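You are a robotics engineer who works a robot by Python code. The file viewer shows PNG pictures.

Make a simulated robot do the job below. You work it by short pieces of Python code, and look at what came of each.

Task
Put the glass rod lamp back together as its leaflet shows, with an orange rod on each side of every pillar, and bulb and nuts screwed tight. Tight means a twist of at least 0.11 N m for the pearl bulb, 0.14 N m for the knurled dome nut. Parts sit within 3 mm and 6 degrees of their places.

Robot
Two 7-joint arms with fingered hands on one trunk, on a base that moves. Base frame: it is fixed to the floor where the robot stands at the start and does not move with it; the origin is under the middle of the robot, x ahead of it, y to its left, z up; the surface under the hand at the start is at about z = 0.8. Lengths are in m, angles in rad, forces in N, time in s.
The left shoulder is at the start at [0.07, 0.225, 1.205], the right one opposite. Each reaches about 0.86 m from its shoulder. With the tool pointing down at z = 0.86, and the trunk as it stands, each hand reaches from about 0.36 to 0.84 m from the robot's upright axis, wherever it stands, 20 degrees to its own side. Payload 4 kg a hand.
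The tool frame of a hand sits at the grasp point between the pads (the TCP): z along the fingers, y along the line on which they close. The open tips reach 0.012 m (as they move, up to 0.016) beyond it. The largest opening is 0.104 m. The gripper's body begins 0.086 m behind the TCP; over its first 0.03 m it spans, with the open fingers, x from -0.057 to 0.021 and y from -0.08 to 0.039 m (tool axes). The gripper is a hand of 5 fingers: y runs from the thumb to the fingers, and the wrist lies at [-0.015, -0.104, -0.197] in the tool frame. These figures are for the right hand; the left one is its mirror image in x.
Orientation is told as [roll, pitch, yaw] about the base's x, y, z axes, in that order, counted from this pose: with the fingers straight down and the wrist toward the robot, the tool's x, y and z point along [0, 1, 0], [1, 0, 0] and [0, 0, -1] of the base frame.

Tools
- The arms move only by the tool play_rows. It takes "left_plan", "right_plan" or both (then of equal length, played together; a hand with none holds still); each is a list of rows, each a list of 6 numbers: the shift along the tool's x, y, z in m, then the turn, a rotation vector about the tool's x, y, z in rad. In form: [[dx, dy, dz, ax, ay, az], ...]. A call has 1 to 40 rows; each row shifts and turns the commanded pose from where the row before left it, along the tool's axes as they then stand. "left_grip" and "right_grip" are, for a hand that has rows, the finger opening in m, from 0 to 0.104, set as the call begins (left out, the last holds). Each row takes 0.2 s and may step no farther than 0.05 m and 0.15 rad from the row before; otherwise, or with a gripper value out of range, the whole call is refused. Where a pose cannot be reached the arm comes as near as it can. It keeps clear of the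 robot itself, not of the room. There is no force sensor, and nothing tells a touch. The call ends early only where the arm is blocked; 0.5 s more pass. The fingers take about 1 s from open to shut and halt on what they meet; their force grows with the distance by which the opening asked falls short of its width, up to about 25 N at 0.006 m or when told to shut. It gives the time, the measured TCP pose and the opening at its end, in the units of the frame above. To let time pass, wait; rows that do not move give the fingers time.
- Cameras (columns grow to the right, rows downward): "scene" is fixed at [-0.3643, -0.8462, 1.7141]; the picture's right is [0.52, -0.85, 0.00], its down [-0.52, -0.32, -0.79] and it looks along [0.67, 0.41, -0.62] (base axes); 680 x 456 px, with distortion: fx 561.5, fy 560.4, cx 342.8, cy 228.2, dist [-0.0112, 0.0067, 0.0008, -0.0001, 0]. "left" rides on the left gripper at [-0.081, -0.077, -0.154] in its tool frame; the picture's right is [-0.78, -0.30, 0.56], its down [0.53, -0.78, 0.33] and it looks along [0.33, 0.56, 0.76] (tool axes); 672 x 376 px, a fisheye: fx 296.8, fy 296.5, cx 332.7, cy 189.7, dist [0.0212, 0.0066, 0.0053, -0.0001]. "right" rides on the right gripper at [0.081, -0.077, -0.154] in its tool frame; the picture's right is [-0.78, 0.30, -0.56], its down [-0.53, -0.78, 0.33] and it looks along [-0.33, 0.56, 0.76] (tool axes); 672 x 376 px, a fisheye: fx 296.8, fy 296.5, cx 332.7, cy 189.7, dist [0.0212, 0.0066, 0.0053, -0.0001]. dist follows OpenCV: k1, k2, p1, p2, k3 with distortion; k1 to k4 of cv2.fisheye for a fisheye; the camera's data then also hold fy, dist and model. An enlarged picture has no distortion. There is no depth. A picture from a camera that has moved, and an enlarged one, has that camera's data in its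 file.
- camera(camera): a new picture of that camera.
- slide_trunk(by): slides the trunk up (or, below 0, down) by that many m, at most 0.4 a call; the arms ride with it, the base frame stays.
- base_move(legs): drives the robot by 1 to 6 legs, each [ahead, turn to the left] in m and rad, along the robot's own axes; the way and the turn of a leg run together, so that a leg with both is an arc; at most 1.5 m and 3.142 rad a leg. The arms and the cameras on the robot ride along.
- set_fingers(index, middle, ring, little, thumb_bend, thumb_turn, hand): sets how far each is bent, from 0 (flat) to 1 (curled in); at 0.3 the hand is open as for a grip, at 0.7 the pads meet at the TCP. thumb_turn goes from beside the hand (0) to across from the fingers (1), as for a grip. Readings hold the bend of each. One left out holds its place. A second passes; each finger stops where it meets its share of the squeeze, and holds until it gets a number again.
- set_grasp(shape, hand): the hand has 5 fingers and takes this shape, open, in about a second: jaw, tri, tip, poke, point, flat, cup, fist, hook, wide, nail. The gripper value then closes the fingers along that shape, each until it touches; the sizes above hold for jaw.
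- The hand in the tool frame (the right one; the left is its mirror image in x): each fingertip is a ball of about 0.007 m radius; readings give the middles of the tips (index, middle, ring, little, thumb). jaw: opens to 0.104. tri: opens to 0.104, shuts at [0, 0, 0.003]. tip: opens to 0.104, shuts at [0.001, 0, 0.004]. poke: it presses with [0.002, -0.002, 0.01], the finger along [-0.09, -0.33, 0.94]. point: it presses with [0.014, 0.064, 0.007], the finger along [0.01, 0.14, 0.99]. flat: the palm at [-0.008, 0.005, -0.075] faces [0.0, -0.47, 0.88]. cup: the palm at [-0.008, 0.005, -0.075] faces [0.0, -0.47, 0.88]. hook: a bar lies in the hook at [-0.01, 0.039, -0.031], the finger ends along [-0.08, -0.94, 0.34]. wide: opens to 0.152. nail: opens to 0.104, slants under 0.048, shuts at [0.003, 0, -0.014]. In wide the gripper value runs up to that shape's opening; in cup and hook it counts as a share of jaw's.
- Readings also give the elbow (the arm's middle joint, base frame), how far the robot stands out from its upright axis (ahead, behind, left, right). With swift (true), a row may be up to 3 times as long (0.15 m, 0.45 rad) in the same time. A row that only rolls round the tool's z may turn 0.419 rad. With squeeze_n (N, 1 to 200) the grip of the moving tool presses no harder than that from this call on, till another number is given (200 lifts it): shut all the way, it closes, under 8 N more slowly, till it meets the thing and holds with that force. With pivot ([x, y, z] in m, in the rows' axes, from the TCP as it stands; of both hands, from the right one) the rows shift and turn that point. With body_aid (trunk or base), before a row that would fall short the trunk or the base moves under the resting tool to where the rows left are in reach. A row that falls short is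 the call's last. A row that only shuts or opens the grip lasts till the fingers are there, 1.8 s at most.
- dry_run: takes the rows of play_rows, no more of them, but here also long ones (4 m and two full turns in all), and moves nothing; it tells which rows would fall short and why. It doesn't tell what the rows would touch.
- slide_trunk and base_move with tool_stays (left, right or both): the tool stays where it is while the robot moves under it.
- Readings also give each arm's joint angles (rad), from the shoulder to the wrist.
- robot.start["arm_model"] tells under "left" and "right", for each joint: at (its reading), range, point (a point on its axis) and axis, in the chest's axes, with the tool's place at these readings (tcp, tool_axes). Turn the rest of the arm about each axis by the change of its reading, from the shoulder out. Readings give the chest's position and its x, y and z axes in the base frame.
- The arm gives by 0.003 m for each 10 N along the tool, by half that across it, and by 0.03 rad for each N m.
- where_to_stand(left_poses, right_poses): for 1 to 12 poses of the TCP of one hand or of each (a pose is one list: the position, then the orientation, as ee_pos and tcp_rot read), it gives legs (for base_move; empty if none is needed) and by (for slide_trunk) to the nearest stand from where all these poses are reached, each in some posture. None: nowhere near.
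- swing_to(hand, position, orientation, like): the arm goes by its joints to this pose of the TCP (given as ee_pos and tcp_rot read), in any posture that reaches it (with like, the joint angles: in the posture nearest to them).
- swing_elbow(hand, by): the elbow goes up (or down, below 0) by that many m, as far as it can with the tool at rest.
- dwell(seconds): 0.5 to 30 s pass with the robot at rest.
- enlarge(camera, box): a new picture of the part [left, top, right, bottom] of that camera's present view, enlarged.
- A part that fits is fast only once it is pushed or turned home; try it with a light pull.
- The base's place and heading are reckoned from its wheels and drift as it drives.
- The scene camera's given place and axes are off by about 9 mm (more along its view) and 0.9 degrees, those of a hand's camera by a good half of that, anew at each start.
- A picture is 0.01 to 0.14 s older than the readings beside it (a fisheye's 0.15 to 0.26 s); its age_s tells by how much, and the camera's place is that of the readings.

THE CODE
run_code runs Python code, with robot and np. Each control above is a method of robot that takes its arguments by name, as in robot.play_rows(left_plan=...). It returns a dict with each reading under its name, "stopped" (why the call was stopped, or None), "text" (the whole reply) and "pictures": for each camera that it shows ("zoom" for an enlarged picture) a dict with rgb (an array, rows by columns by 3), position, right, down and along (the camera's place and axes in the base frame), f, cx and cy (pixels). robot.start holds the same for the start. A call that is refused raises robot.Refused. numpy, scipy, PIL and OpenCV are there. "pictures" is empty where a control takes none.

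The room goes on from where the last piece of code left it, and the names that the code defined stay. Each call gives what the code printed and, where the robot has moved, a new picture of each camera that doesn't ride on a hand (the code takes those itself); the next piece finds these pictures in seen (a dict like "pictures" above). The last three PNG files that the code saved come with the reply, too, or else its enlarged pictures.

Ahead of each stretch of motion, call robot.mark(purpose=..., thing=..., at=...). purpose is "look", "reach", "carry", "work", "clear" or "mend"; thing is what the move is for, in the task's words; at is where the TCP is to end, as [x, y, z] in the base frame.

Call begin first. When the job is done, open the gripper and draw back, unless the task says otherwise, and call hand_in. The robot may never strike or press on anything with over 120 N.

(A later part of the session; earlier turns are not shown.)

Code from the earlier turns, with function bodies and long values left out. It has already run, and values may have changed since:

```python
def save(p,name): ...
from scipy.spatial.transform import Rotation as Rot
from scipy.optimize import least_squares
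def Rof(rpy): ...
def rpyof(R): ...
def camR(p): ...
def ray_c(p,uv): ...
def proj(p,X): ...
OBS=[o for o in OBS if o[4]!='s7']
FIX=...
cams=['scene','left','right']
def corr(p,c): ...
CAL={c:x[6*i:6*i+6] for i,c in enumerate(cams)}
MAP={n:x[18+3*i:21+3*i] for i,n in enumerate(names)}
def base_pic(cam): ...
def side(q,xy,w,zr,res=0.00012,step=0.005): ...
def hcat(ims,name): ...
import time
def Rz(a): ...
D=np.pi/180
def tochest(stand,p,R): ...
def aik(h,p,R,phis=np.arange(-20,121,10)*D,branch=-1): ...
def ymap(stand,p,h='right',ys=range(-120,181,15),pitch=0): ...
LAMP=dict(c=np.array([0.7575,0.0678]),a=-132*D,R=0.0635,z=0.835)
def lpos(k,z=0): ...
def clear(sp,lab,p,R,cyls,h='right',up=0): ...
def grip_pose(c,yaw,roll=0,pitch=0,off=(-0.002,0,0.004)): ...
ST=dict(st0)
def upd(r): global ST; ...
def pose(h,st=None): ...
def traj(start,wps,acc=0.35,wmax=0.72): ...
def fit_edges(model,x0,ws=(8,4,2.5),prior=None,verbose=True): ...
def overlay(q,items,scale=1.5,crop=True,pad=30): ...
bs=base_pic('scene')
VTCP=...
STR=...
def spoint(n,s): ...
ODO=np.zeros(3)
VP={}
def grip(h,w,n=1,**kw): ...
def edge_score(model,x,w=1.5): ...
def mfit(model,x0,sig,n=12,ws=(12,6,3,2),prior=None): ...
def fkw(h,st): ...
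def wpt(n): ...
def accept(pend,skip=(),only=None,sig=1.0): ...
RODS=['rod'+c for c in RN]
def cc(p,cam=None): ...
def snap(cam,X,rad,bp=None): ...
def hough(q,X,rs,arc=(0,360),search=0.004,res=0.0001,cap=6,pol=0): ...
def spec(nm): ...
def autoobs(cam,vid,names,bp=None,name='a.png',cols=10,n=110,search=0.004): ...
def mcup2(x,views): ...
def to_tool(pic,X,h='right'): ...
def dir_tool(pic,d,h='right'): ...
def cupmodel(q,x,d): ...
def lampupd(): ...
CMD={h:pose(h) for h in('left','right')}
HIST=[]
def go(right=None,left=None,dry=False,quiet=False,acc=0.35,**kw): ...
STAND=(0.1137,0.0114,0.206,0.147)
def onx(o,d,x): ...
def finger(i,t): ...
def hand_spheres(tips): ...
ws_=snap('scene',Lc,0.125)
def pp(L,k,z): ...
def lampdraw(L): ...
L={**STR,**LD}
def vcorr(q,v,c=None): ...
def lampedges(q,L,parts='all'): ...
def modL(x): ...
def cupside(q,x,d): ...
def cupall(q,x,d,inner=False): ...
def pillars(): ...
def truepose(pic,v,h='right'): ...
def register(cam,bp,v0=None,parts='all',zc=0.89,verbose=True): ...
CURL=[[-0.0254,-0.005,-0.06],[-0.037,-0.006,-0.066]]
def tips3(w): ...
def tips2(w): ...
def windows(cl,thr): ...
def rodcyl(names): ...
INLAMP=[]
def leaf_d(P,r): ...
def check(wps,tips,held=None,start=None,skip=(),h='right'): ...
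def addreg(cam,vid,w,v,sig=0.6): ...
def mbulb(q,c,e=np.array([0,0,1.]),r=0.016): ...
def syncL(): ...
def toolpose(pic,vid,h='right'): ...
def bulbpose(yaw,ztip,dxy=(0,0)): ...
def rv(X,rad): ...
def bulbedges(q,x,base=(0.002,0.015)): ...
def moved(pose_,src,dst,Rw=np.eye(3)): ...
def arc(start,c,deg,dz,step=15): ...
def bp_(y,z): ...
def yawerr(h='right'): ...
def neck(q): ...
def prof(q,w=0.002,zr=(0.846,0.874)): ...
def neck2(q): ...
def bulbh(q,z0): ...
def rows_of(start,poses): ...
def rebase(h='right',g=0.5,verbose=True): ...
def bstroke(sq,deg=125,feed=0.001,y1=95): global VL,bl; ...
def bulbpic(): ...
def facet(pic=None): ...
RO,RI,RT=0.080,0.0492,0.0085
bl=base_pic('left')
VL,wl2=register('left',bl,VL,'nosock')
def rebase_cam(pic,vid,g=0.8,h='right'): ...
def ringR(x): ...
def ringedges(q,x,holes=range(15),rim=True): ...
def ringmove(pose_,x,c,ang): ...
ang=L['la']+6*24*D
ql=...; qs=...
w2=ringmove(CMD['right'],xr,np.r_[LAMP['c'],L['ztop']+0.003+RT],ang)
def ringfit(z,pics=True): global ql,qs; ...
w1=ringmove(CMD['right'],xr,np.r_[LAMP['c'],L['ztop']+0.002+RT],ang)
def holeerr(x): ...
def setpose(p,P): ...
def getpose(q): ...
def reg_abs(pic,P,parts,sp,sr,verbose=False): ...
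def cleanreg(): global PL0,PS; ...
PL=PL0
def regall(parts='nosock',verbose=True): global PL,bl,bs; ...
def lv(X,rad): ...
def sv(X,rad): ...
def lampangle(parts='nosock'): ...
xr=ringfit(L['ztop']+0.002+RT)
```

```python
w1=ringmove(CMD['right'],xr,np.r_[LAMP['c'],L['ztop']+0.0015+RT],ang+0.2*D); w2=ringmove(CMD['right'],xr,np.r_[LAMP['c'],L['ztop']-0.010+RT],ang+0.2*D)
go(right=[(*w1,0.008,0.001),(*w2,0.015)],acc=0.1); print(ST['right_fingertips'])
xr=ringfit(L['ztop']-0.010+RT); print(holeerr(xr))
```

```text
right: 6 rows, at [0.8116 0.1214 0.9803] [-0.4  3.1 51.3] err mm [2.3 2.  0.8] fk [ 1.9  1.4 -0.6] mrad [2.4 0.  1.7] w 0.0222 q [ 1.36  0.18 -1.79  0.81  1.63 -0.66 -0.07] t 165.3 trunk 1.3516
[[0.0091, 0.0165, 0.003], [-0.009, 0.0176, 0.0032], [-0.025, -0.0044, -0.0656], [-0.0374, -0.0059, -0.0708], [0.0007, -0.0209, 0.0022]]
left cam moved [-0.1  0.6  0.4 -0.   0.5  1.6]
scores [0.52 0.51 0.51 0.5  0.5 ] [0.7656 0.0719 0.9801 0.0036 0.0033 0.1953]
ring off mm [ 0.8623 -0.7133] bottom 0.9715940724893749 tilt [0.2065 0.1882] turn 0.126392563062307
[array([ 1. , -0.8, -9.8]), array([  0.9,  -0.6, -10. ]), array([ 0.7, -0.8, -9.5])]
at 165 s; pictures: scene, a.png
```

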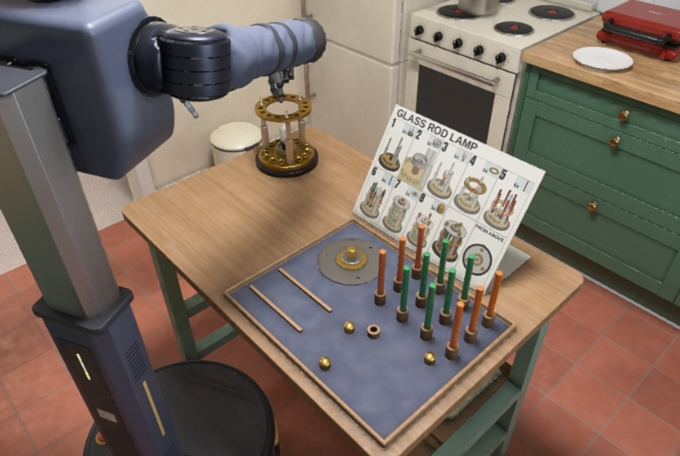

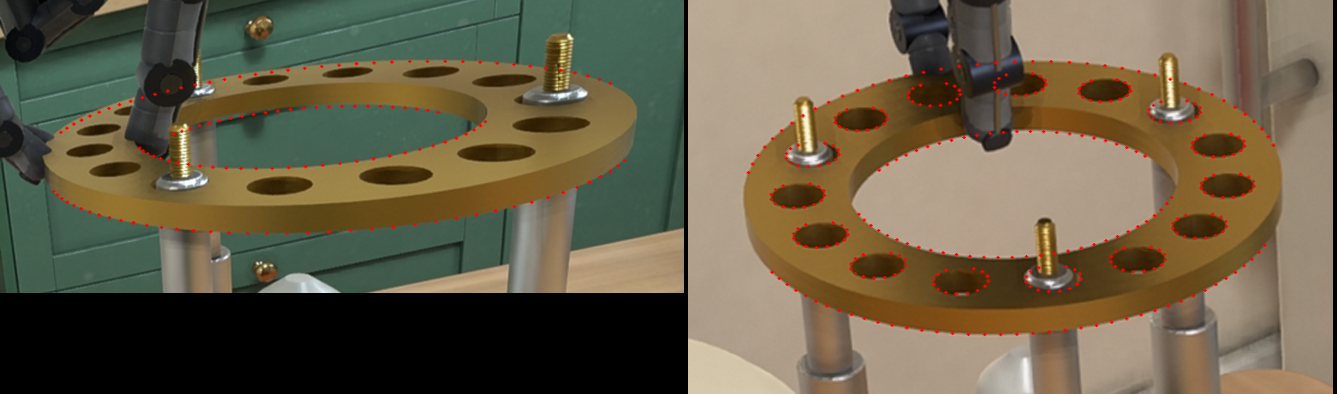

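```python
w1=ringmove(CMD['right'],xr,np.r_[LAMP['c'],L['ztop']-0.020+RT],ang); w2=ringmove(CMD['right'],xr,np.r_[LAMP['c'],L['zsh']+0.006+RT],ang); w3=ringmove(CMD['right'],xr,np.r_[LAMP['c'],L['zsh']-0.0003+RT],ang)
go(right=[(*w1,0.04,0.003),(*w2,0.05,0.002),(*w3,0.02)],acc=0.2); print(ST['right_fingertips'])
xr=ringfit(L['zsh']+RT); print(holeerr(xr),L['zsh'],lampangle('ring'))
```

```text
right: 8 rows, at [0.8084 0.1206 0.9188] [-0.9  3.2 51.1] err mm [-0.2  0.6  1.2] fk [-0.9  1.5  0.5] mrad [ 0.3 -2.3  0.3] w 0.0214 q [ 1.25  0.1  -1.78  0.61  1.68 -0.59 -0.21] t 167.2 trunk 1.3509
[[0.0091, 0.0165, 0.003], [-0.0086, 0.0184, 0.0046], [-0.025, -0.0044, -0.0656], [-0.0374, -0.0059, -0.0708], [0.0001, -0.0209, 0.003]]
left cam moved [-0.2  0.9  0.6 -0.   0.   2.9]
scores [0.29 0.28 0.28 0.28 0.28] [0.7678 0.0748 0.9179 0.0076 0.0134 0.2041]
ring off mm [3.0784 2.1548] bottom 0.9093716047049496 tilt [0.4355 0.7705] turn 0.632220605776113
[array([  3.6,   1.7, -71.7]), array([  3.2,   2.8, -72.9]), array([  2.4,   1.9, -71.2])] 0.9099530303310337 (array([-0.12, -0.12,  0.02]), np.float64(0.73))
at 167 s; pictures: scene, a.png
```

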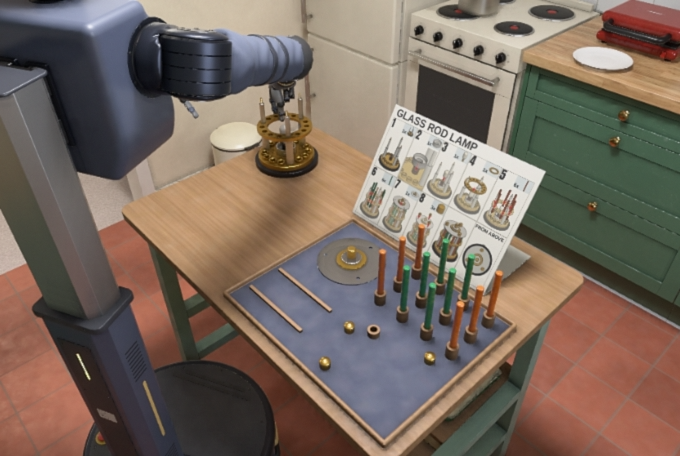

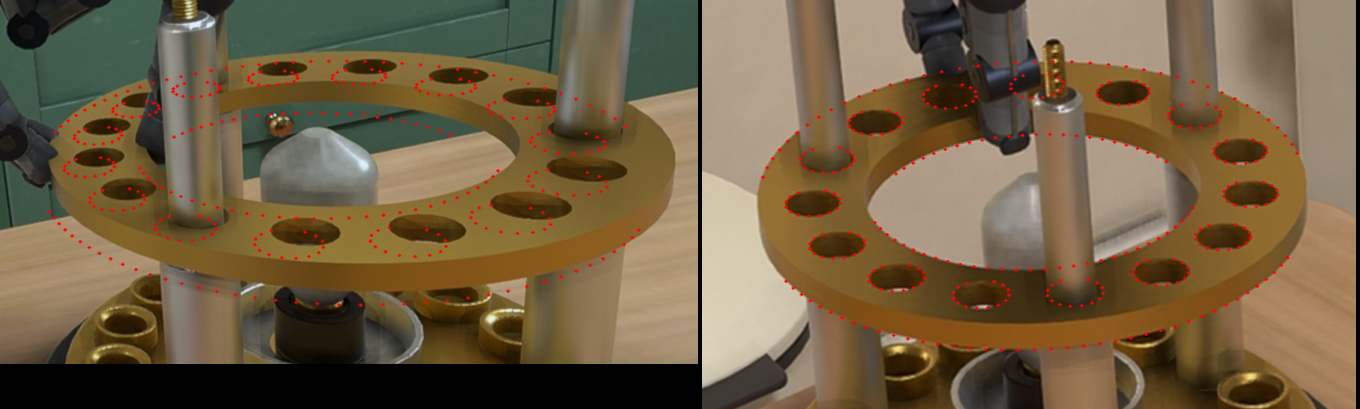

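```python
def ringfit(z,pics=True,dz=0.005,parts=None):
    global ql,qs
    regall('nosock'); c0=np.r_[LAMP['c'],z]; ql=lv(c0,0.1); qs=sv(c0,0.1)
    mod=lambda x:ringedges(ql,x,holes=range(15) if z<0.97 else [])+ringedges(qs,x)
    z0=max(np.arange(z-dz,z+dz,0.0004),key=lambda zz:edge_score(mod,np.r_[LAMP['c'],zz,0,0,ang],3))
    x=mfit(mod,np.r_[LAMP['c'],z0,0,0,ang],np.r_[[.0007]*3,.01,.01,.005],8,ws=(8,4,2)); print('ring off mm',(x[:2]-LAMP['c'])*1000,'bottom',x[2]-RT,'tilt',x[3:5]/D,'turn',(x[5]-ang)/D)
    if pics: hcat([overlay(ql,mod(x),1.2,pad=60),overlay(qs,mod(x),1.5,pad=60)],'a.png')
    return x
xr=ringfit(L['zsh']+RT+0.002); print(holeerr(xr))
hcat([side(lv(lpos(k,0.912),0.03),lpos(k),0.016,(0.895,0.93),0.00008) for k in(0,10)],'b.png')
```

```text
left cam moved [-0.1  0.7  0.4 -0.   0.1  1.2]
scores [0.3  0.29 0.27 0.26 0.25] [0.7658 0.0715 0.9212 0.0076 0.0149 0.2059]
ring off mm [ 1.1045 -1.1626] bottom 0.9126871838962851 tilt [0.4365 0.8553] turn 0.7363639689995464
[array([  1.7,  -1.7, -68.4]), array([  1.3,  -0.4, -69.7]), array([  0.3,  -1.4, -67.9])]
at 167 s; pictures: a.png, b.png
```

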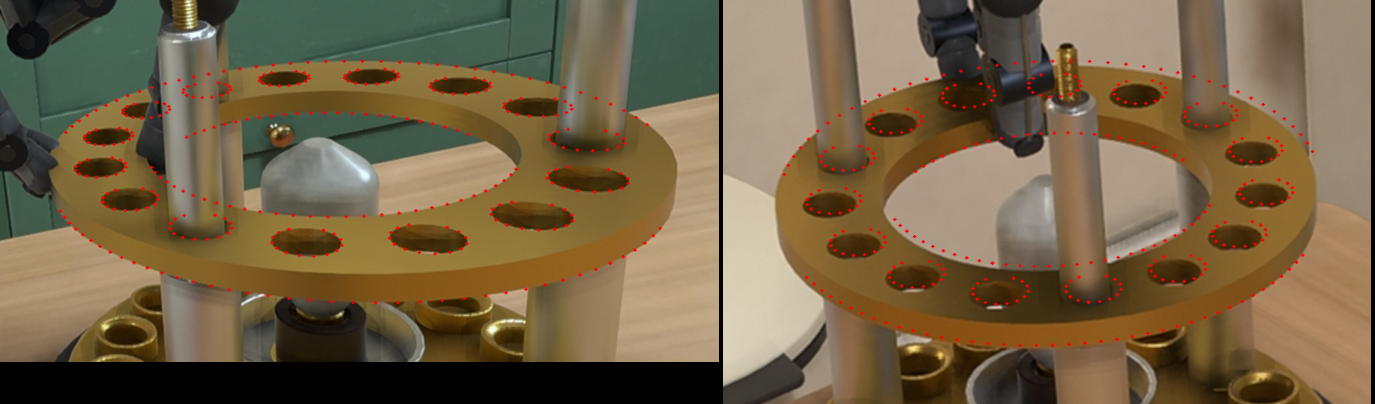

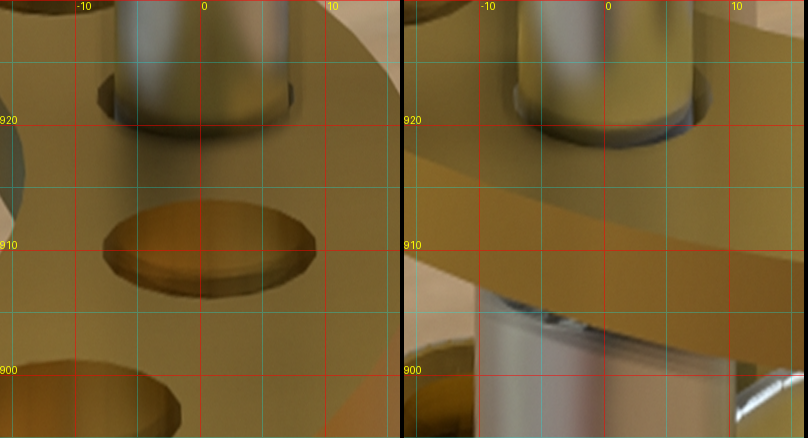

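```python
w=snap('left',np.r_[LAMP['c'],0.89],0.125,bl); q=setpose(w,PL0)
v=mfit(lambda v:lampedges(vcorr(q,v),L,'nosock'),np.zeros(6),np.array([.002]*3+[.003]*3),12,ws=(8,4,2),prior=lambda v:v/np.array([.003]*3+[.005]*3)); print(np.round(v*1000,1))
PL=getpose(vcorr(q,v)); ql=lv(np.r_[LAMP['c'],0.92],0.1)
mod=lambda x:ringedges(ql,x)+ringedges(qs,x)
xr=mfit(mod,np.r_[LAMP['c'],0.919,0,0,ang],np.r_[[.001]*3,.01,.01,.005],12,ws=(8,4,2)); print((xr[:2]-LAMP['c'])*1000,xr[2]-RT,xr[3:5]/D,holeerr(xr))
hcat([overlay(vcorr(q,v),[i[1] for i in lampedges(vcorr(q,v),L,'nosock')],1.2),overlay(ql,mod(xr),1.0,pad=60)],'a.png'); print(ST['chest position'],ST['chest axes'],pose('left')[0])
```

```text
scores [0.51 0.5  0.5  0.5  0.49] [-0.0002  0.0009  0.0006  0.0005  0.0006  0.0019]
[-0.2  0.9  0.6  0.5  0.6  1.9]
scores [0.29 0.29 0.29 0.28 0.28] [0.7635 0.0713 0.921  0.0048 0.0167 0.2057]
[-1.2133 -1.3299] 0.912477938601837 [0.2753 0.9593] [array([ -0.6,  -1.9, -68.4]), array([ -1. ,  -0.5, -70. ]), array([ -2. ,  -1.6, -68.2])]
[0.115, 0.0129, 1.3509] [[0.9786, 0.2058, -0.0002], [-0.2058, 0.9786, -0.0001], [0.0001, 0.0002, 1.0]] [0.6861 0.2904 0.9815]
at 167 s; pictures: a.png
```

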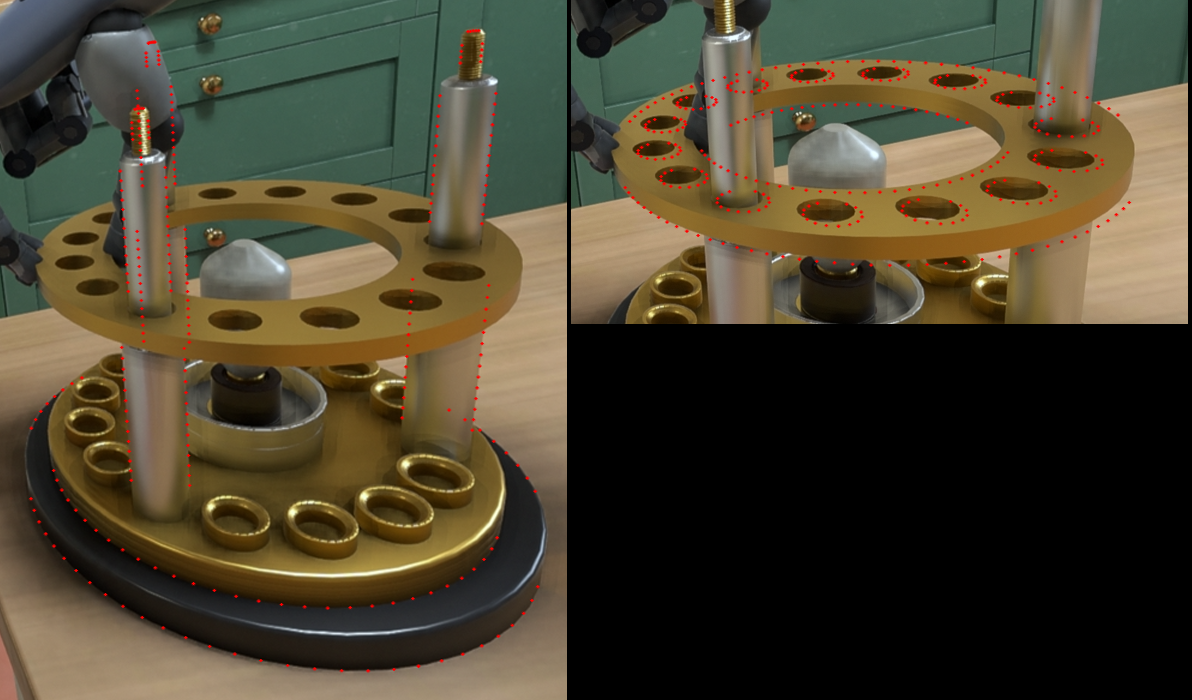

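```python
xs_=[mfit(lambda x:ringedges(q,x),np.r_[LAMP['c'],z,0.007,0.014,ang+0.012],np.r_[[.0005]*3,.005,.005,.005],8,ws=(6,3,2),prior=lambda x:(x[:2]-LAMP['c'])/0.0002) for q,z in((ql,0.9219),(qs,0.9202))]
for x in xs_: print((x[:2]-LAMP['c'])*1000,x[2]-RT,x[3:5]/D,(x[5]-ang)/D)
xr=mfit(mod,(xs_[0]+xs_[1])/2,np.r_[[.0005]*3,.005,.005,.003],12,ws=(5,3,2)); print((xr[:2]-LAMP['c'])*1000,xr[2]-RT,xr[3:5]/D,holeerr(xr))
hcat([overlay(ql,mod(xr),1.2,pad=40),overlay(qs,mod(xr),1.5,pad=40)],'a.png')
```

```text
scores [0.55 0.55 0.54 0.54 0.54] [0.7652 0.0723 0.9218 0.009  0.0167 0.2059]
scores [0.48 0.47 0.47 0.47 0.47] [0.7651 0.0727 0.9198 0.0067 0.0168 0.2056]
[ 0.4682 -0.3785] 0.9133317882839092 [0.5136 0.9553] 0.7313647321170335
[ 0.3307 -0.0072] 0.9112905269310067 [0.383  0.9643] 0.7177273369428316
scores [0.31 0.31 0.3  0.3  0.3 ] [0.7658 0.0716 0.9214 0.0081 0.0157 0.2068]
[ 1.0773 -1.0853] 0.9128637685319669 [0.4632 0.897 ] [array([  1.7,  -1.7, -68.2]), array([  1.3,  -0.2, -69.6]), array([  0.2,  -1.4, -67.7])]
at 167 s; pictures: a.png
```

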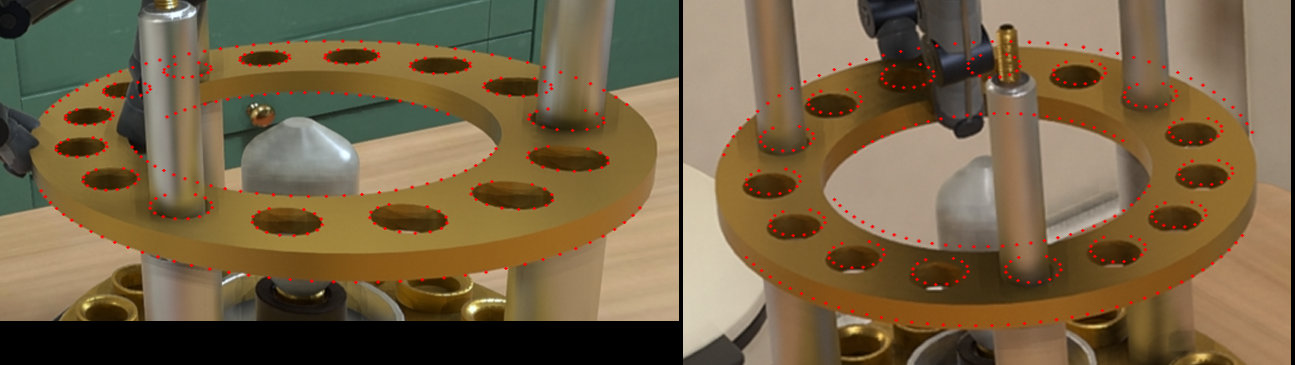

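```python
print(bl['age_s'],bs['age_s'],ST['clock'])
upd(robot.dwell(seconds=0.5)); print(ST['clock'],pose('right')[0]-CMD['right'][0])
regall(); ql=lv(np.r_[LAMP['c'],0.92],0.1); qs=sv(np.r_[LAMP['c'],0.92],0.1)
xs_=[mfit(lambda x:ringedges(q,x),np.r_[LAMP['c'],z,0.007,0.014,ang+0.012],np.r_[[.0005]*2,.0012,.005,.005,.005],10,ws=(6,3,2),prior=lambda x:(x[:2]-LAMP['c'])/0.0002) for q,z in((ql,0.920),(qs,0.920))]
for x in xs_: print((x[:2]-LAMP['c'])*1000,x[2]-RT,x[3:5]/D,(x[5]-ang)/D)
```

```text
0.185 0.125 167.2
167.7 [-0.0002  0.0006  0.0015]
left cam moved [-0.2  0.5  0.4 -0.   0.1  0.2]
scores [0.61 0.6  0.59 0.59 0.58] [ 0.7651  0.0725  0.9189 -0.0069  0.0026  0.2091]
scores [0.51 0.49 0.48 0.47 0.47] [ 0.7648  0.0726  0.9189 -0.008   0.0059  0.208 ]
[ 0.4024 -0.1518] 0.9104353935316233 [-0.3927  0.1463] 0.9164256633685575
[ 0.0572 -0.0332] 0.9104040127259654 [-0.4566  0.3376] 0.8541079814993554
at 168 s; pictures: scene, 566_zoom.png, 567_zoom.png, 568_zoom.png
```

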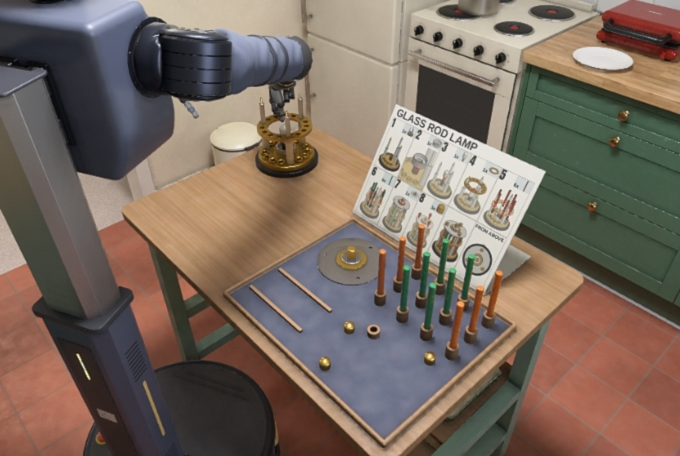

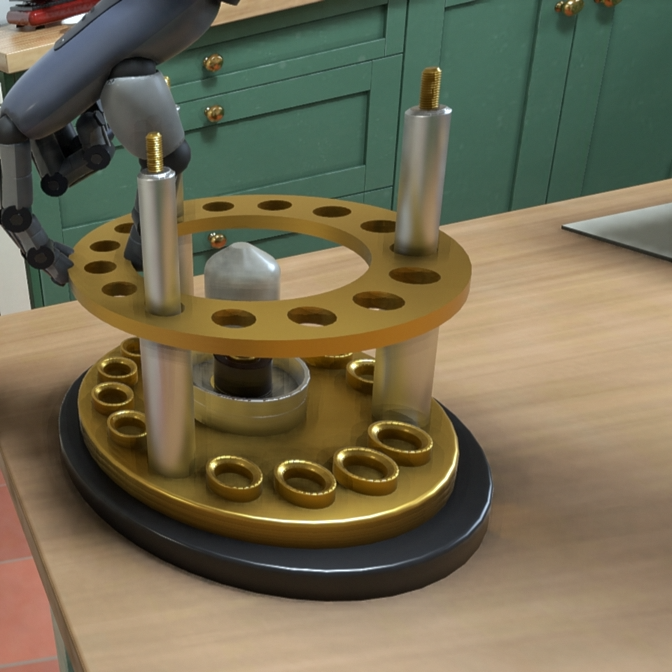

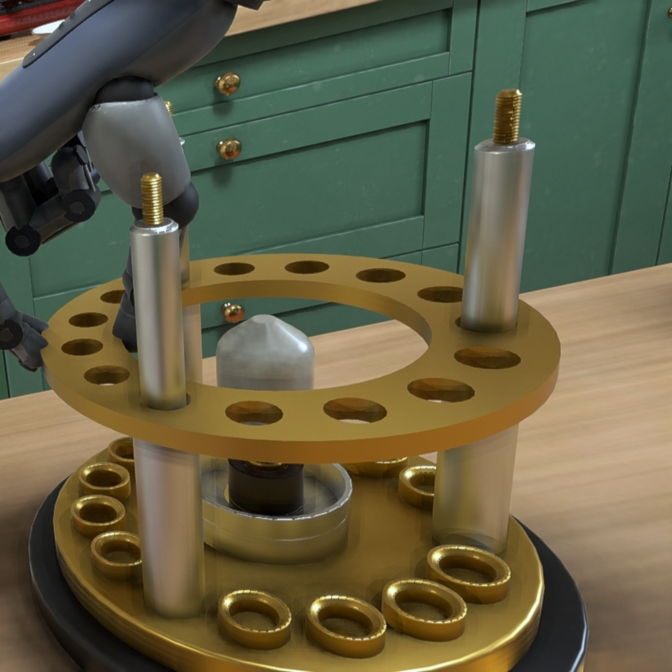

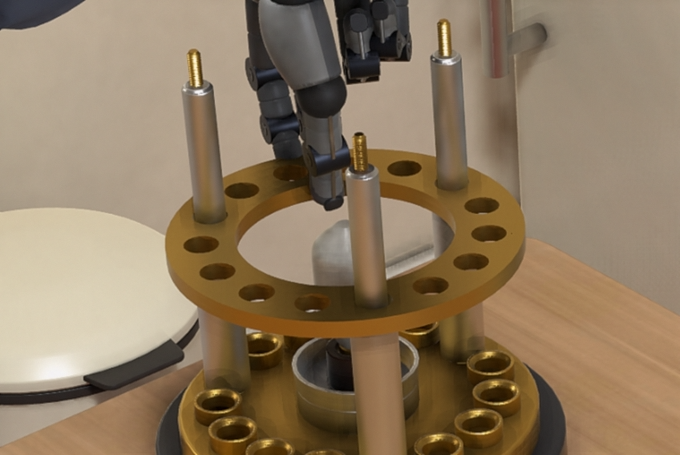

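```python
_go=go
def go(right=None,left=None,dry=False,quiet=False,acc=0.35,settle=2,**kw):
    plans={}
    for h,w in(('right',right),('left',left)):
        if w is not None: plans[h]=rows_of(CMD[h],traj(CMD[h],w,acc))
    n=max(len(v) for v in plans.values())+(0 if dry else settle)
    for h in plans: plans[h]+=[[0.]*6]*(n-len(plans[h]))
    if dry:
        r=robot.dry_run(**{h+'_plan':v[:40] for h,v in plans.items()}); ok='every row is in reach' in r['text']
        if not ok or not quiet: print(n,'rows;',r['text'].split('\n')[0])
        return ok
    for i in range(0,n,40):
        r=upd(robot.play_rows(**{h+'_plan':v[i:i+40] for h,v in plans.items()},**(kw if i==0 else {})))
        if r.get('stopped'): break
    for h,w in(('right',right),('left',left)):
        if w is not None:
            CMD[h]=(np.array(w[-1][0],float),w[-1][1]); p,R=pose(h); e=p-w[-1][0]; ea=Rot.from_matrix(R@w[-1][1].T).as_rotvec()
            t,Q=fkw(h,ST); HIST.append((h,CMD[h],(p,R),(t,Q),list(ST[h+'_joint angles'])))
            if not quiet or np.abs(e).max()>0.004 or np.abs(ea).max()>0.02: print(f'{h}: {n} rows, at',p,np.round(rpyof(R)/D,1),'err mm',np.round(e*1000,1),'fk',np.round((t-w[-1][0])*1000,1),'mrad',np.round(ea*1000,1),'w',ST[h+'_gripper_width'],'q',np.round(ST[h+'_joint angles'],2),'t',ST['clock'])
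            if r.get('stopped'): CMD[h]=(p,R); raise RuntimeError('stopped: '+str(r['stopped']))
    return r
xr=(xs_[0]+xs_[1])/2
w1=moved(CMD['right'],xr[:3],np.r_[LAMP['c'],xr[2]],Rz(ang-xr[5]))
go(right=[(*w1,0.01)],acc=0.05,settle=0)
p,R=CMD['right']
robot.mark(purpose='clear',thing='ring',at=[float(p[0]),float(p[1]),1.03])
grip('right',0.042)
up=[(p+[0,0,0.03],R,0.07,0),(np.r_[p[:2],1.03],R,0.14)]; check(up,ST['right_fingertips'])
go(right=up); rebase(g=0.5)
xr=ringfit(L['zsh']+RT,dz=0.002); print(holeerr(xr),lampangle())
b108=base_pic('right'); VTCP[('right',108)]=pose('right')[0]; save(b108,'b.png')
```

```text
right: 1 rows, at [0.8104 0.1197 0.918 ] [-0.9  3.6 50.2] err mm [1.3 0.3 0.4] fk [-0.   0.8  0.6] mrad [-6.6  2.   0.8] w 0.0214 q [ 1.25  0.09 -1.78  0.6   1.68 -0.59 -0.19] t 168.3
grip 0.0423 [[0.009, 0.0284, 0.004], [-0.0079, 0.0281, 0.0043], [-0.0244, -0.007, -0.056], [-0.0358, -0.0089, -0.0619], [-0.0001, -0.0287, 0.0029]]
7 rows; wrist 0.591 0.62 clear mm 21.3 f3 row 0 leaflet 0.273 other hand 0.145
right: 9 rows, at [0.8103 0.1201 1.029 ] [-0.9  3.6 50.3] err mm [ 1.2  0.7 -1. ] fk [0.4 0.1 1. ] mrad [-5.9  2.8  1.8] w 0.0424 q [ 1.49  0.22 -1.85  0.92  1.66 -0.71  0.04] t 171.8
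rebase [0.8 0.4 0. ] [-6.2  3.3  2.2]
left cam moved [-0.   0.1  0.  -0.   0.   0. ]
scores [0.55 0.55 0.54 0.54 0.54] [ 0.7651  0.0717  0.9184 -0.0016 -0.0001  0.1961]
ring off mm [ 0.3501 -0.9145] bottom 0.9099226600971372 tilt [-0.0934 -0.0079] turn 0.17187932395631184
[array([  0.5,  -1. , -71.3]), array([  0.4,  -0.7, -71.4]), array([  0.2,  -1. , -71.5])] (array([-0.1 , -0.1 ,  0.01]), np.float64(0.64))
at 172 s; pictures: scene, a.png, b.png
```

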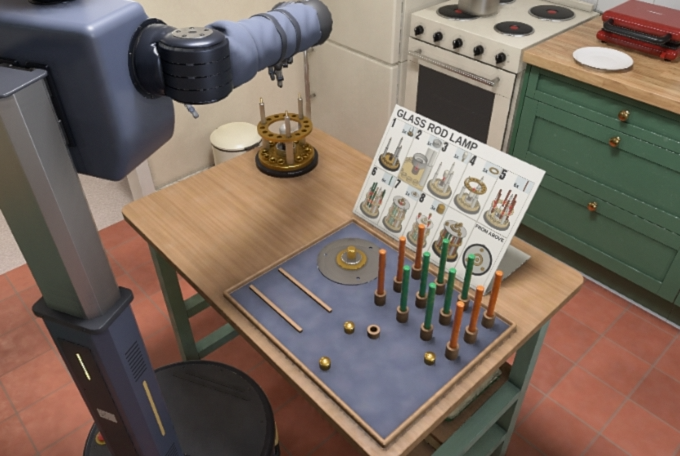

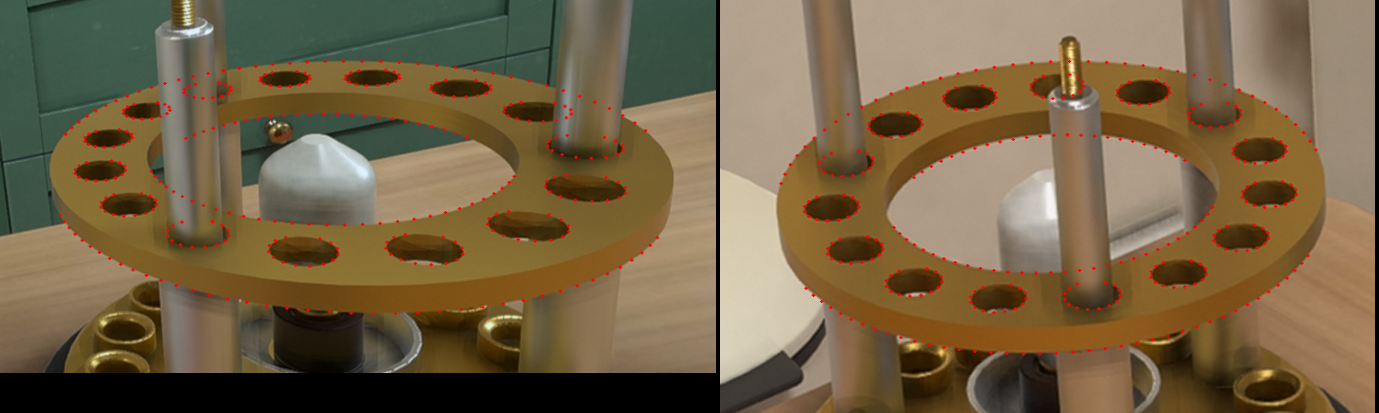

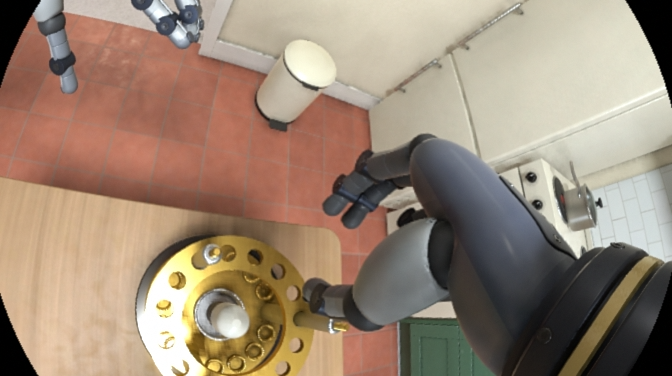

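```python
RINGX=xr.copy(); RL=0.150; ZG=0.009
def hole(k): return RINGX[:3]+ringR(RINGX)@np.array([np.cos((k-6)*24*D),np.sin((k-6)*24*D),0])*L['R']
def rodtips(w): return [[0.0085,w/2+.005,0.004],[-0.0085,w/2+.005,0.004]]+CURL+[[0,-w/2-.007,0.003]]
sp,lab=hand_spheres(rodtips(0.024)); SLOTS=[k for k in range(15) if k%5]
ys=list(range(-48,109,12)); print('   ',ys)
for k in SLOTS:
    cy=pillars()+[(lpos(j),0.007,0.83,0.981) for j in SLOTS if j!=k and (j in(1,4,6,9,11,14) or k not in(1,4,6,9,11,14))]
    row=[]
    for y in ys:
        p,R=grip_pose(lpos(k,L['zpl']+RL-ZG),y*D,0,0,off=(0,0,0.0035)); row.append(round(clear(sp,lab,p,R,cy,up=1)[0]*1000))
    print(k,round(L['la']/D+24*k),row)
for n in('rodA','rodC','rodJ','rodL','rodE'):
    print(n,ymap(STAND,np.r_[MAP[n][:2],0.95],ys=range(-48,109,12)),ymap(STAND,np.r_[MAP[n][:2],1.0],ys=range(-48,109,12)),ymap(STAND,np.r_[MAP[n][:2],1.12],ys=range(-48,109,12)))
```

```text
[-48, -36, -24, -12, 0, 12, 24, 36, 48, 60, 72, 84, 96, 108]
1 -109 [-6, -10, -9, -7, -2, 3, 8, 12, 14, 11, 7, 3, -1, -5]
2 -85 [3, -2, -6, -10, -9, -8, -9, -11, -9, -4, -1, 3, 7, 3]
3 -61 [11, 7, 3, -2, -6, -10, -9, -8, -9, -11, -9, -4, -1, 3]
4 -37 [12, 14, 11, 7, 3, -1, -5, -9, -9, -8, -9, -12, -9, -4]
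6 11 [-4, -1, 3, 7, 10, 12, 11, 7, 3, -2, -6, -10, -9, -7]
7 35 [-11, -9, -6, -2, 3, 7, 11, 14, 11, 7, 3, -2, -6, -10]
8 59 [-8, -9, -11, -9, -6, -2, 3, 7, 11, 14, 11, 7, 3, -2]
9 83 [7, 3, -2, -6, -10, -9, -7, -2, 3, 8, 12, 14, 11, 7]
11 131 [7, 3, -1, -5, -9, -9, -8, -9, -12, -9, -4, -1, 3, 7]
12 155 [-1, 3, 7, 3, -1, -5, -9, -9, -8, -9, -11, -9, -6, -2]
13 179 [-9, -4, -1, 3, 7, 3, -1, -5, -9, -9, -8, -9, -11, -9]
14 203 [-9, -12, -9, -4, -1, 3, 7, 10, 12, 11, 7, 3, -2, -6]
rodA 12233443343334 01122333334455 ..001222222334
rodC 44556655545456 33445555544443 22234444456444
rodJ 55555434332222 55554333343332 34332112233222
rodL 777765654..... 7766555443.... 444444454321..
rodE 44566544433323 33455434444555 22333222334343
at 172 s; pictures: none, as the robot has not moved
```

```python
def rodtips2(w): return [[0.0,w/2+.007,0.004],[-0.009,-0.003,-0.052],[-0.025,-0.007,-0.057],[-0.0365,-0.008,-0.063],[0,-w/2-.007,0.003]]
sp,lab=hand_spheres(rodtips2(0.022)); print('   ',ys)
for k in SLOTS:
    cy=pillars()+[(lpos(j),0.007,0.83,0.981) for j in SLOTS if j!=k and (j in(1,4,6,9,11,14) or k not in(1,4,6,9,11,14))]
    row=[]
    for y in ys:
        p,R=grip_pose(lpos(k,L['zpl']+RL-ZG),y*D,0,0,off=(0,0,0.0035)); row.append(round(clear(sp,lab,p,R,cy,up=1)[0]*1000))
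    print(k,round(L['la']/D+24*k),row)
print([np.round(finger(i,np.array(rodtips2(0.022)[i])),3).tolist() for i in range(4)])
for k,y in((11,-49),(11,-37),(3,-48),(2,-60),(2,90),(9,78),(12,-25)):
    for z in(0.975,1.07):
        p,R=grip_pose(lpos(k,z),y*D); o=aik('right',*tochest(STAND,p,R)); print(k,y,z,round(max(m[0] for m in o),2),end=' ; ')
    check([(p-[0,0,0.095],R,0.1)],rodtips(0.024),start=(p,R))
```

```text
[-48, -36, -24, -12, 0, 12, 24, 36, 48, 60, 72, 84, 96, 108]
1 -109 [-6, -9, -9, -6, -2, 3, 7, 11, 15, 18, 15, 11, 7, 2]
2 -85 [3, -2, -6, -9, -9, -9, -8, -5, 0, 4, 8, 12, 15, 11]
3 -61 [11, 7, 3, -2, -6, -9, -9, -9, -8, -5, 0, 4, 8, 8]
4 -37 [11, 15, 18, 15, 11, 7, 2, -3, -7, -9, -8, -5, -4, 0]
6 11 [0, 4, 6, 7, 9, 10, 11, 7, 3, -2, -6, -9, -9, -6]
7 35 [-9, -9, -6, -2, 3, 7, 11, 14, 11, 7, 3, -2, -6, -9]
8 59 [-9, -8, -9, -9, -6, -2, 3, 7, 11, 14, 11, 7, 3, -2]
9 83 [7, 3, -2, -6, -9, -9, -6, -2, 3, 7, 11, 15, 18, 15]
11 131 [15, 11, 7, 2, -3, -7, -9, -8, -5, -4, 0, 4, 6, 7]
12 155 [8, 12, 15, 11, 7, 2, -3, -7, -9, -8, -9, -9, -6, -2]
13 179 [0, 4, 8, 8, 11, 11, 7, 2, -3, -7, -9, -8, -9, -9]
14 203 [-8, -5, -4, 0, 4, 6, 7, 9, 10, 11, 7, 3, -2, -6]
[[[0.003, 0.037, -0.033], [0.001, 0.028, -0.01]], [[-0.01, 0.028, -0.027], [-0.009, 0.001, -0.035]], [[-0.026, 0.024, -0.035], [-0.026, -0.001, -0.041]], [[-0.04, 0.021, -0.042], [-0.038, -0.003, -0.048]]]
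11 -49 0.975 0.32 ; 11 -49 1.07 0.33 ; 6 rows; wrist 0.573 0.592 clear mm 5.4 f0 row 5 leaflet 0.327 other hand 0.109
11 -37 0.975 0.4 ; 11 -37 1.07 0.42 ; 6 rows; wrist 0.551 0.571 clear mm 1.2 f0 row 5 leaflet 0.327 other hand 0.112
3 -48 0.975 0.53 ; 3 -48 1.07 0.5 ; 6 rows; wrist 0.568 0.587 clear mm 34.9 f0 row 5 leaflet 0.224 other hand 0.196
2 -60 0.975 0.5 ; 2 -60 1.07 0.37 ; 6 rows; wrist 0.563 0.583 clear mm 23.3 th row 5 leaflet 0.215 other hand 0.199
2 90 0.975 0.87 ; 2 90 1.07 0.88 ; 6 rows; wrist 0.569 0.588 clear mm 24.0 f0 row 5 leaflet 0.162 other hand 0.221
9 78 0.975 0.59 ; 9 78 1.07 0.67 ; 6 rows; wrist 0.586 0.605 clear mm 11.5 th row 5 leaflet 0.278 other hand 0.104
12 -25 0.975 0.53 ; 12 -25 1.07 0.5 ; 6 rows; wrist 0.506 0.527 clear mm 21.6 f0 row 5 leaflet 0.305 other hand 0.139
at 172 s; pictures: none, as the robot has not moved
```

```python
import inspect
STALE={('right',v) for v in(1,101,103,104,106,107)}|{('left',101)}
def BA(verbose=True,sp=0.0007,sr=0.0015):
    global CAL,MAP,STR,VP,ODO
    names=sorted({o[4] for o in OBS if spoint(o[4],STR) is None}); sk=list(STR); views=sorted({(o[0],o[1]) for o in OBS if o[0]!='scene'})
    x0=np.r_[np.concatenate([CAL[c] for c in cams]),ODO,[STR[k] for k in sk],np.concatenate([VP.get(v,np.zeros(6)) for v in views]),np.concatenate([MAP[n] for n in names])]
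    i1=21; i2=i1+len(sk); i3=i2+6*len(views); VS_=np.array([[sp*(3 if v in STALE else 1)]*3+[sr*(2.5 if v in STALE else 1)]*3 for v in views])
    Rc=np.array([camR(o[2]) for o in OBS]); Pc=np.array([o[2]['position'] for o in OBS]); ci=np.array([cams.index(o[0]) for o in OBS])
    vi=np.array([views.index((o[0],o[1])) if o[0]!='scene' else len(views) for o in OBS]); T=np.array([VTCP.get((o[0],o[1]),np.zeros(3)) for o in OBS])
    old=np.array([o[0]=='scene' or o[1]<100 for o in OBS]); alln=sorted({o[4] for o in OBS}); ni=np.array([alln.index(o[4]) for o in OBS])
    rays=np.array([ray_c(o[2],o[3]) for o in OBS]); e1=np.cross(rays,[0,1.,0]); e1/=np.linalg.norm(e1,axis=1)[:,None]; e2=np.cross(rays,e1)
    wgt=np.array([o[2]['f']/(r[2] if o[2].get('model')!='fisheye' else 1)/o[5] for o,r in zip(OBS,rays)])
    def f(x):
        C=x[:18].reshape(3,6); s=dict(zip(sk,x[i1:i2])); V=np.r_[x[i2:i3].reshape(-1,6),np.zeros((1,6))]; Xf=dict(zip(names,x[i3:].reshape(-1,3))); o=x[18:21]
        X=np.array([Xf[n] if n in Xf else spoint(n,s) for n in alln])[ni]
        X=np.where(old[:,None],(X-[.5,-.2,0])@Rz(o[2]).T+[.5+o[0],-.2+o[1],0],X)
        X=np.einsum('nji,nj->ni',Rot.from_rotvec(V[:,3:]).as_matrix()[vi],X-T-V[vi,:3])+T
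        c=np.einsum('nji,nj->ni',Rc,X-Pc)-C[ci,:3]; c=np.einsum('nji,nj->ni',Rot.from_rotvec(C[:,3:]).as_matrix()[ci],c); c/=np.linalg.norm(c,axis=1)[:,None]
        r=[np.stack([np.sum(c*e1,1)*wgt,np.sum(c*e2,1)*wgt],1).ravel()]
        r+=[(proj(corr(p,C[0]),P)[0]-uv)/sig for p,uv,P,sig in FIX]
        r+=[(C/np.array([[.006]*3+[.012]*3,[.0035]*3+[.006]*3,[.0035]*3+[.006]*3])).ravel(),(V[:-1]/VS_).ravel(),o/0.02]
        r+=[np.array([(Xf[n][2]-s['z'+n[:3]])/0.0001 for n in names if n[:3] in('rod','nut')])]
        return np.concatenate(r)
    s=least_squares(f,x0,x_scale=1e-3,loss='soft_l1',f_scale=2.0,max_nfev=12); x=s.x
    CAL={c:x[6*i:6*i+6] for i,c in enumerate(cams)}; ODO=x[18:21]; STR=dict(zip(sk,x[i1:i2])); VP=dict(zip(views,x[i2:i3].reshape(-1,6))); MAP.update(dict(zip(names,x[i3:].reshape(-1,3))))
    for n in alln:
        if n not in names: MAP[n]=spoint(n,STR)
    if verbose:
        sd=np.sqrt(np.diag(np.linalg.pinv(s.jac.T@s.jac))); rr=s.fun[:2*len(OBS)].reshape(-1,2)
        print('right',np.round(CAL['right']*1000,1),'+-',np.round(sd[12:18]*1000,1),'lamp shift',np.round([(STR[k]-L[k])*1000 for k in('lx','ly','ztop')],1),'zrod',round(STR['zrod'],4),[(v[1],np.round(VP[v]*1000,1).tolist()) for v in views[-2:]],'outl',[(o[1],o[4]) for o,e in zip(OBS,rr) if np.abs(e).max()>3])
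# right view 108: register on ring and pillars
def reg_right(bp,verbose=True):
    w=snap('right',np.r_[LAMP['c'],0.90],0.12,bp); q=cc(w)
    mod=lambda v:ringedges(vcorr(q,v),RINGX,holes=[k for k in range(15) if (k+6)%5 and (k+6)%15 not in INLAMP])+[e for e in lampedges(vcorr(q,v),L,'ring')]
    v=mfit(mod,np.zeros(6),np.array([.001]*3+[.002]*3),6,ws=(8,4,2),prior=lambda v:v/np.array([.002]*3+[.003]*3)); return v,w
VR_,w=reg_right(b108); addreg('right',108,w,VR_,1.0)
def pickpose(n,yaw): return grip_pose(np.r_[MAP[n][:2],STR['zrod']-ZG],yaw*D,0,0,off=(0,0,0.0035))
pk,Rk=pickpose('rodA',45); p,R=CMD['right']
wr=[(np.array([0.58,-0.24,1.03]),Rof([0,0,47*D]),0.23,0.2),(pk+[0,0,0.06],Rk,0.23,0.03),(pk+[0,0,0.028],Rk,0.1)]
check(wr,rodtips2(0.06))
if go(right=wr,dry=True):
    robot.mark(purpose='reach',thing='orange rod',at=[float(a) for a in pk])
    upd(robot.set_grasp(shape='tip',hand='right'))
    go(right=wr,right_grip=0.032); print(ST['right_fingertips'])
    b109=base_pic('right'); VTCP[('right',109)]=pose('right')[0]; save(b109,'b.png')
    pr=autoobs('right',109,RODS+['nut1','nut2','nut3','lidh1','lidh2','lidh3','knob'],b109,'c.png')
```

```text
scores [0.46 0.46 0.46 0.45 0.44] [ 0.0007  0.0004  0.0004 -0.0033 -0.0012 -0.0024]
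20 rows; wrist 0.33 0.583 clear mm 26.7 th row 3 leaflet 0.125 other hand 0.158
20 rows; every row is in reach
right: 22 rows, at [ 0.3964 -0.453   0.9776] [ 0.  -0.2 45.1] err mm [ 0.3  0.9 -0.8] fk [ 0.2 -0.7  0.4] mrad [ 2.1 -2.1  1.6] w 0.0322 q [ 1.69  2.37 -2.17  1.92  2.01 -0.84 -1.36] t 177.3
[[-0.0001, 0.0232, 0.0042], [-0.0086, -0.0045, -0.0469], [-0.0244, -0.007, -0.056], [-0.0359, -0.0087, -0.062], [-0.0001, -0.0228, 0.0035]]
at 177 s; pictures: scene, b.png, c.png
```

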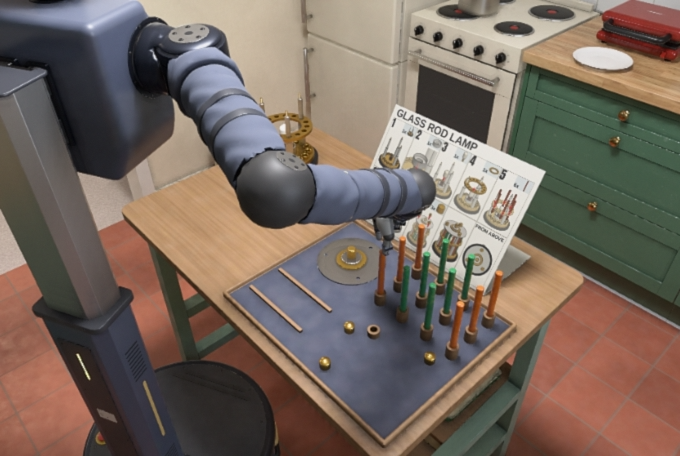

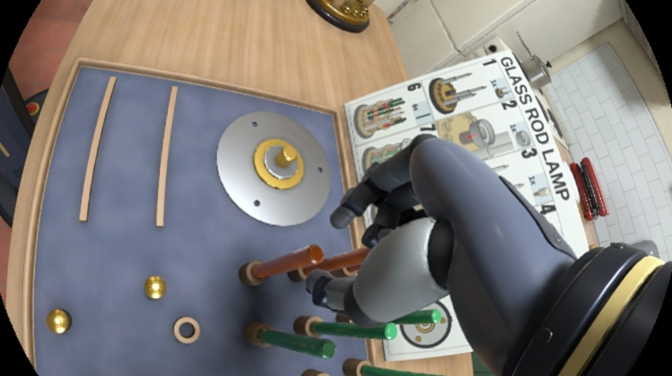

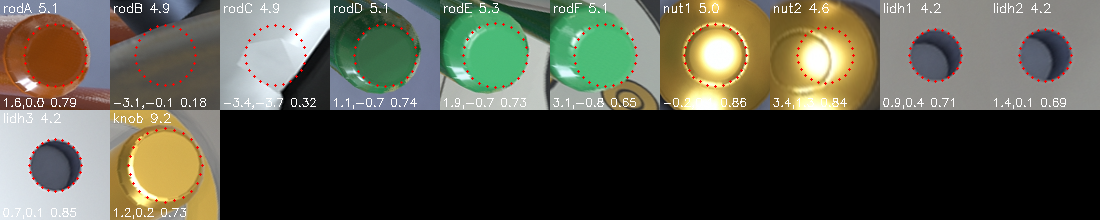

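```python
accept(pr,skip=('rodB','rodC','nut2')); t0=time.time(); BA(); print(time.time()-t0)
rebase_cam(b109,109,1.0)
pk,Rk=pickpose('rodA',45)
go(right=[(pk,Rk,0.06)],settle=0)
grip('right',0.0,n=2,squeeze_n=8)
br=base_pic('right'); ho=snap('right',pk-[0,0,0.01],0.035,br); hs=snap('scene',pk-[0,0,0.05],0.1); hcat([ho['rgb'],hs['rgb']],'a.png')
```

```text
right [-0.4 -1.7  2.2  5.9 -5.   0.3] +- [0.9 0.9 0.9 1.1 1.  1.1] lamp shift [-0.8 -0.7  0.3] zrod 0.9568 [(108, [0.1, 0.1, 0.1, -0.8, -0.2, -0.4]), (109, [-0.3, 0.0, -1.4, 1.7, -0.5, 0.9])] outl [(2, 'rodD'), (2, 'rodF')]
1.3749399185180664
true-cmd [-0.1 -0.8 -1.1] [ 5.8 -0.6  3.6]
right: 3 rows, at [ 0.3954 -0.4539  0.9521] [-0.3 -0.2 44.7] err mm [-0.4  0.2  0.8] fk [-0.1 -0.3  1.9] mrad [-2.1 -6.4 -5.4] w 0.0322 q [ 1.73  2.36 -2.26  1.88  2.   -0.79 -1.39] t 178.3
grip 0.0075 [[0.0025, 0.0087, 0.0032], [-0.0092, -0.0027, -0.0533], [-0.0258, -0.0064, -0.0604], [-0.0353, -0.0076, -0.067], [-0.0001, -0.0149, 0.0036]]
at 180 s; pictures: scene, a.png
```

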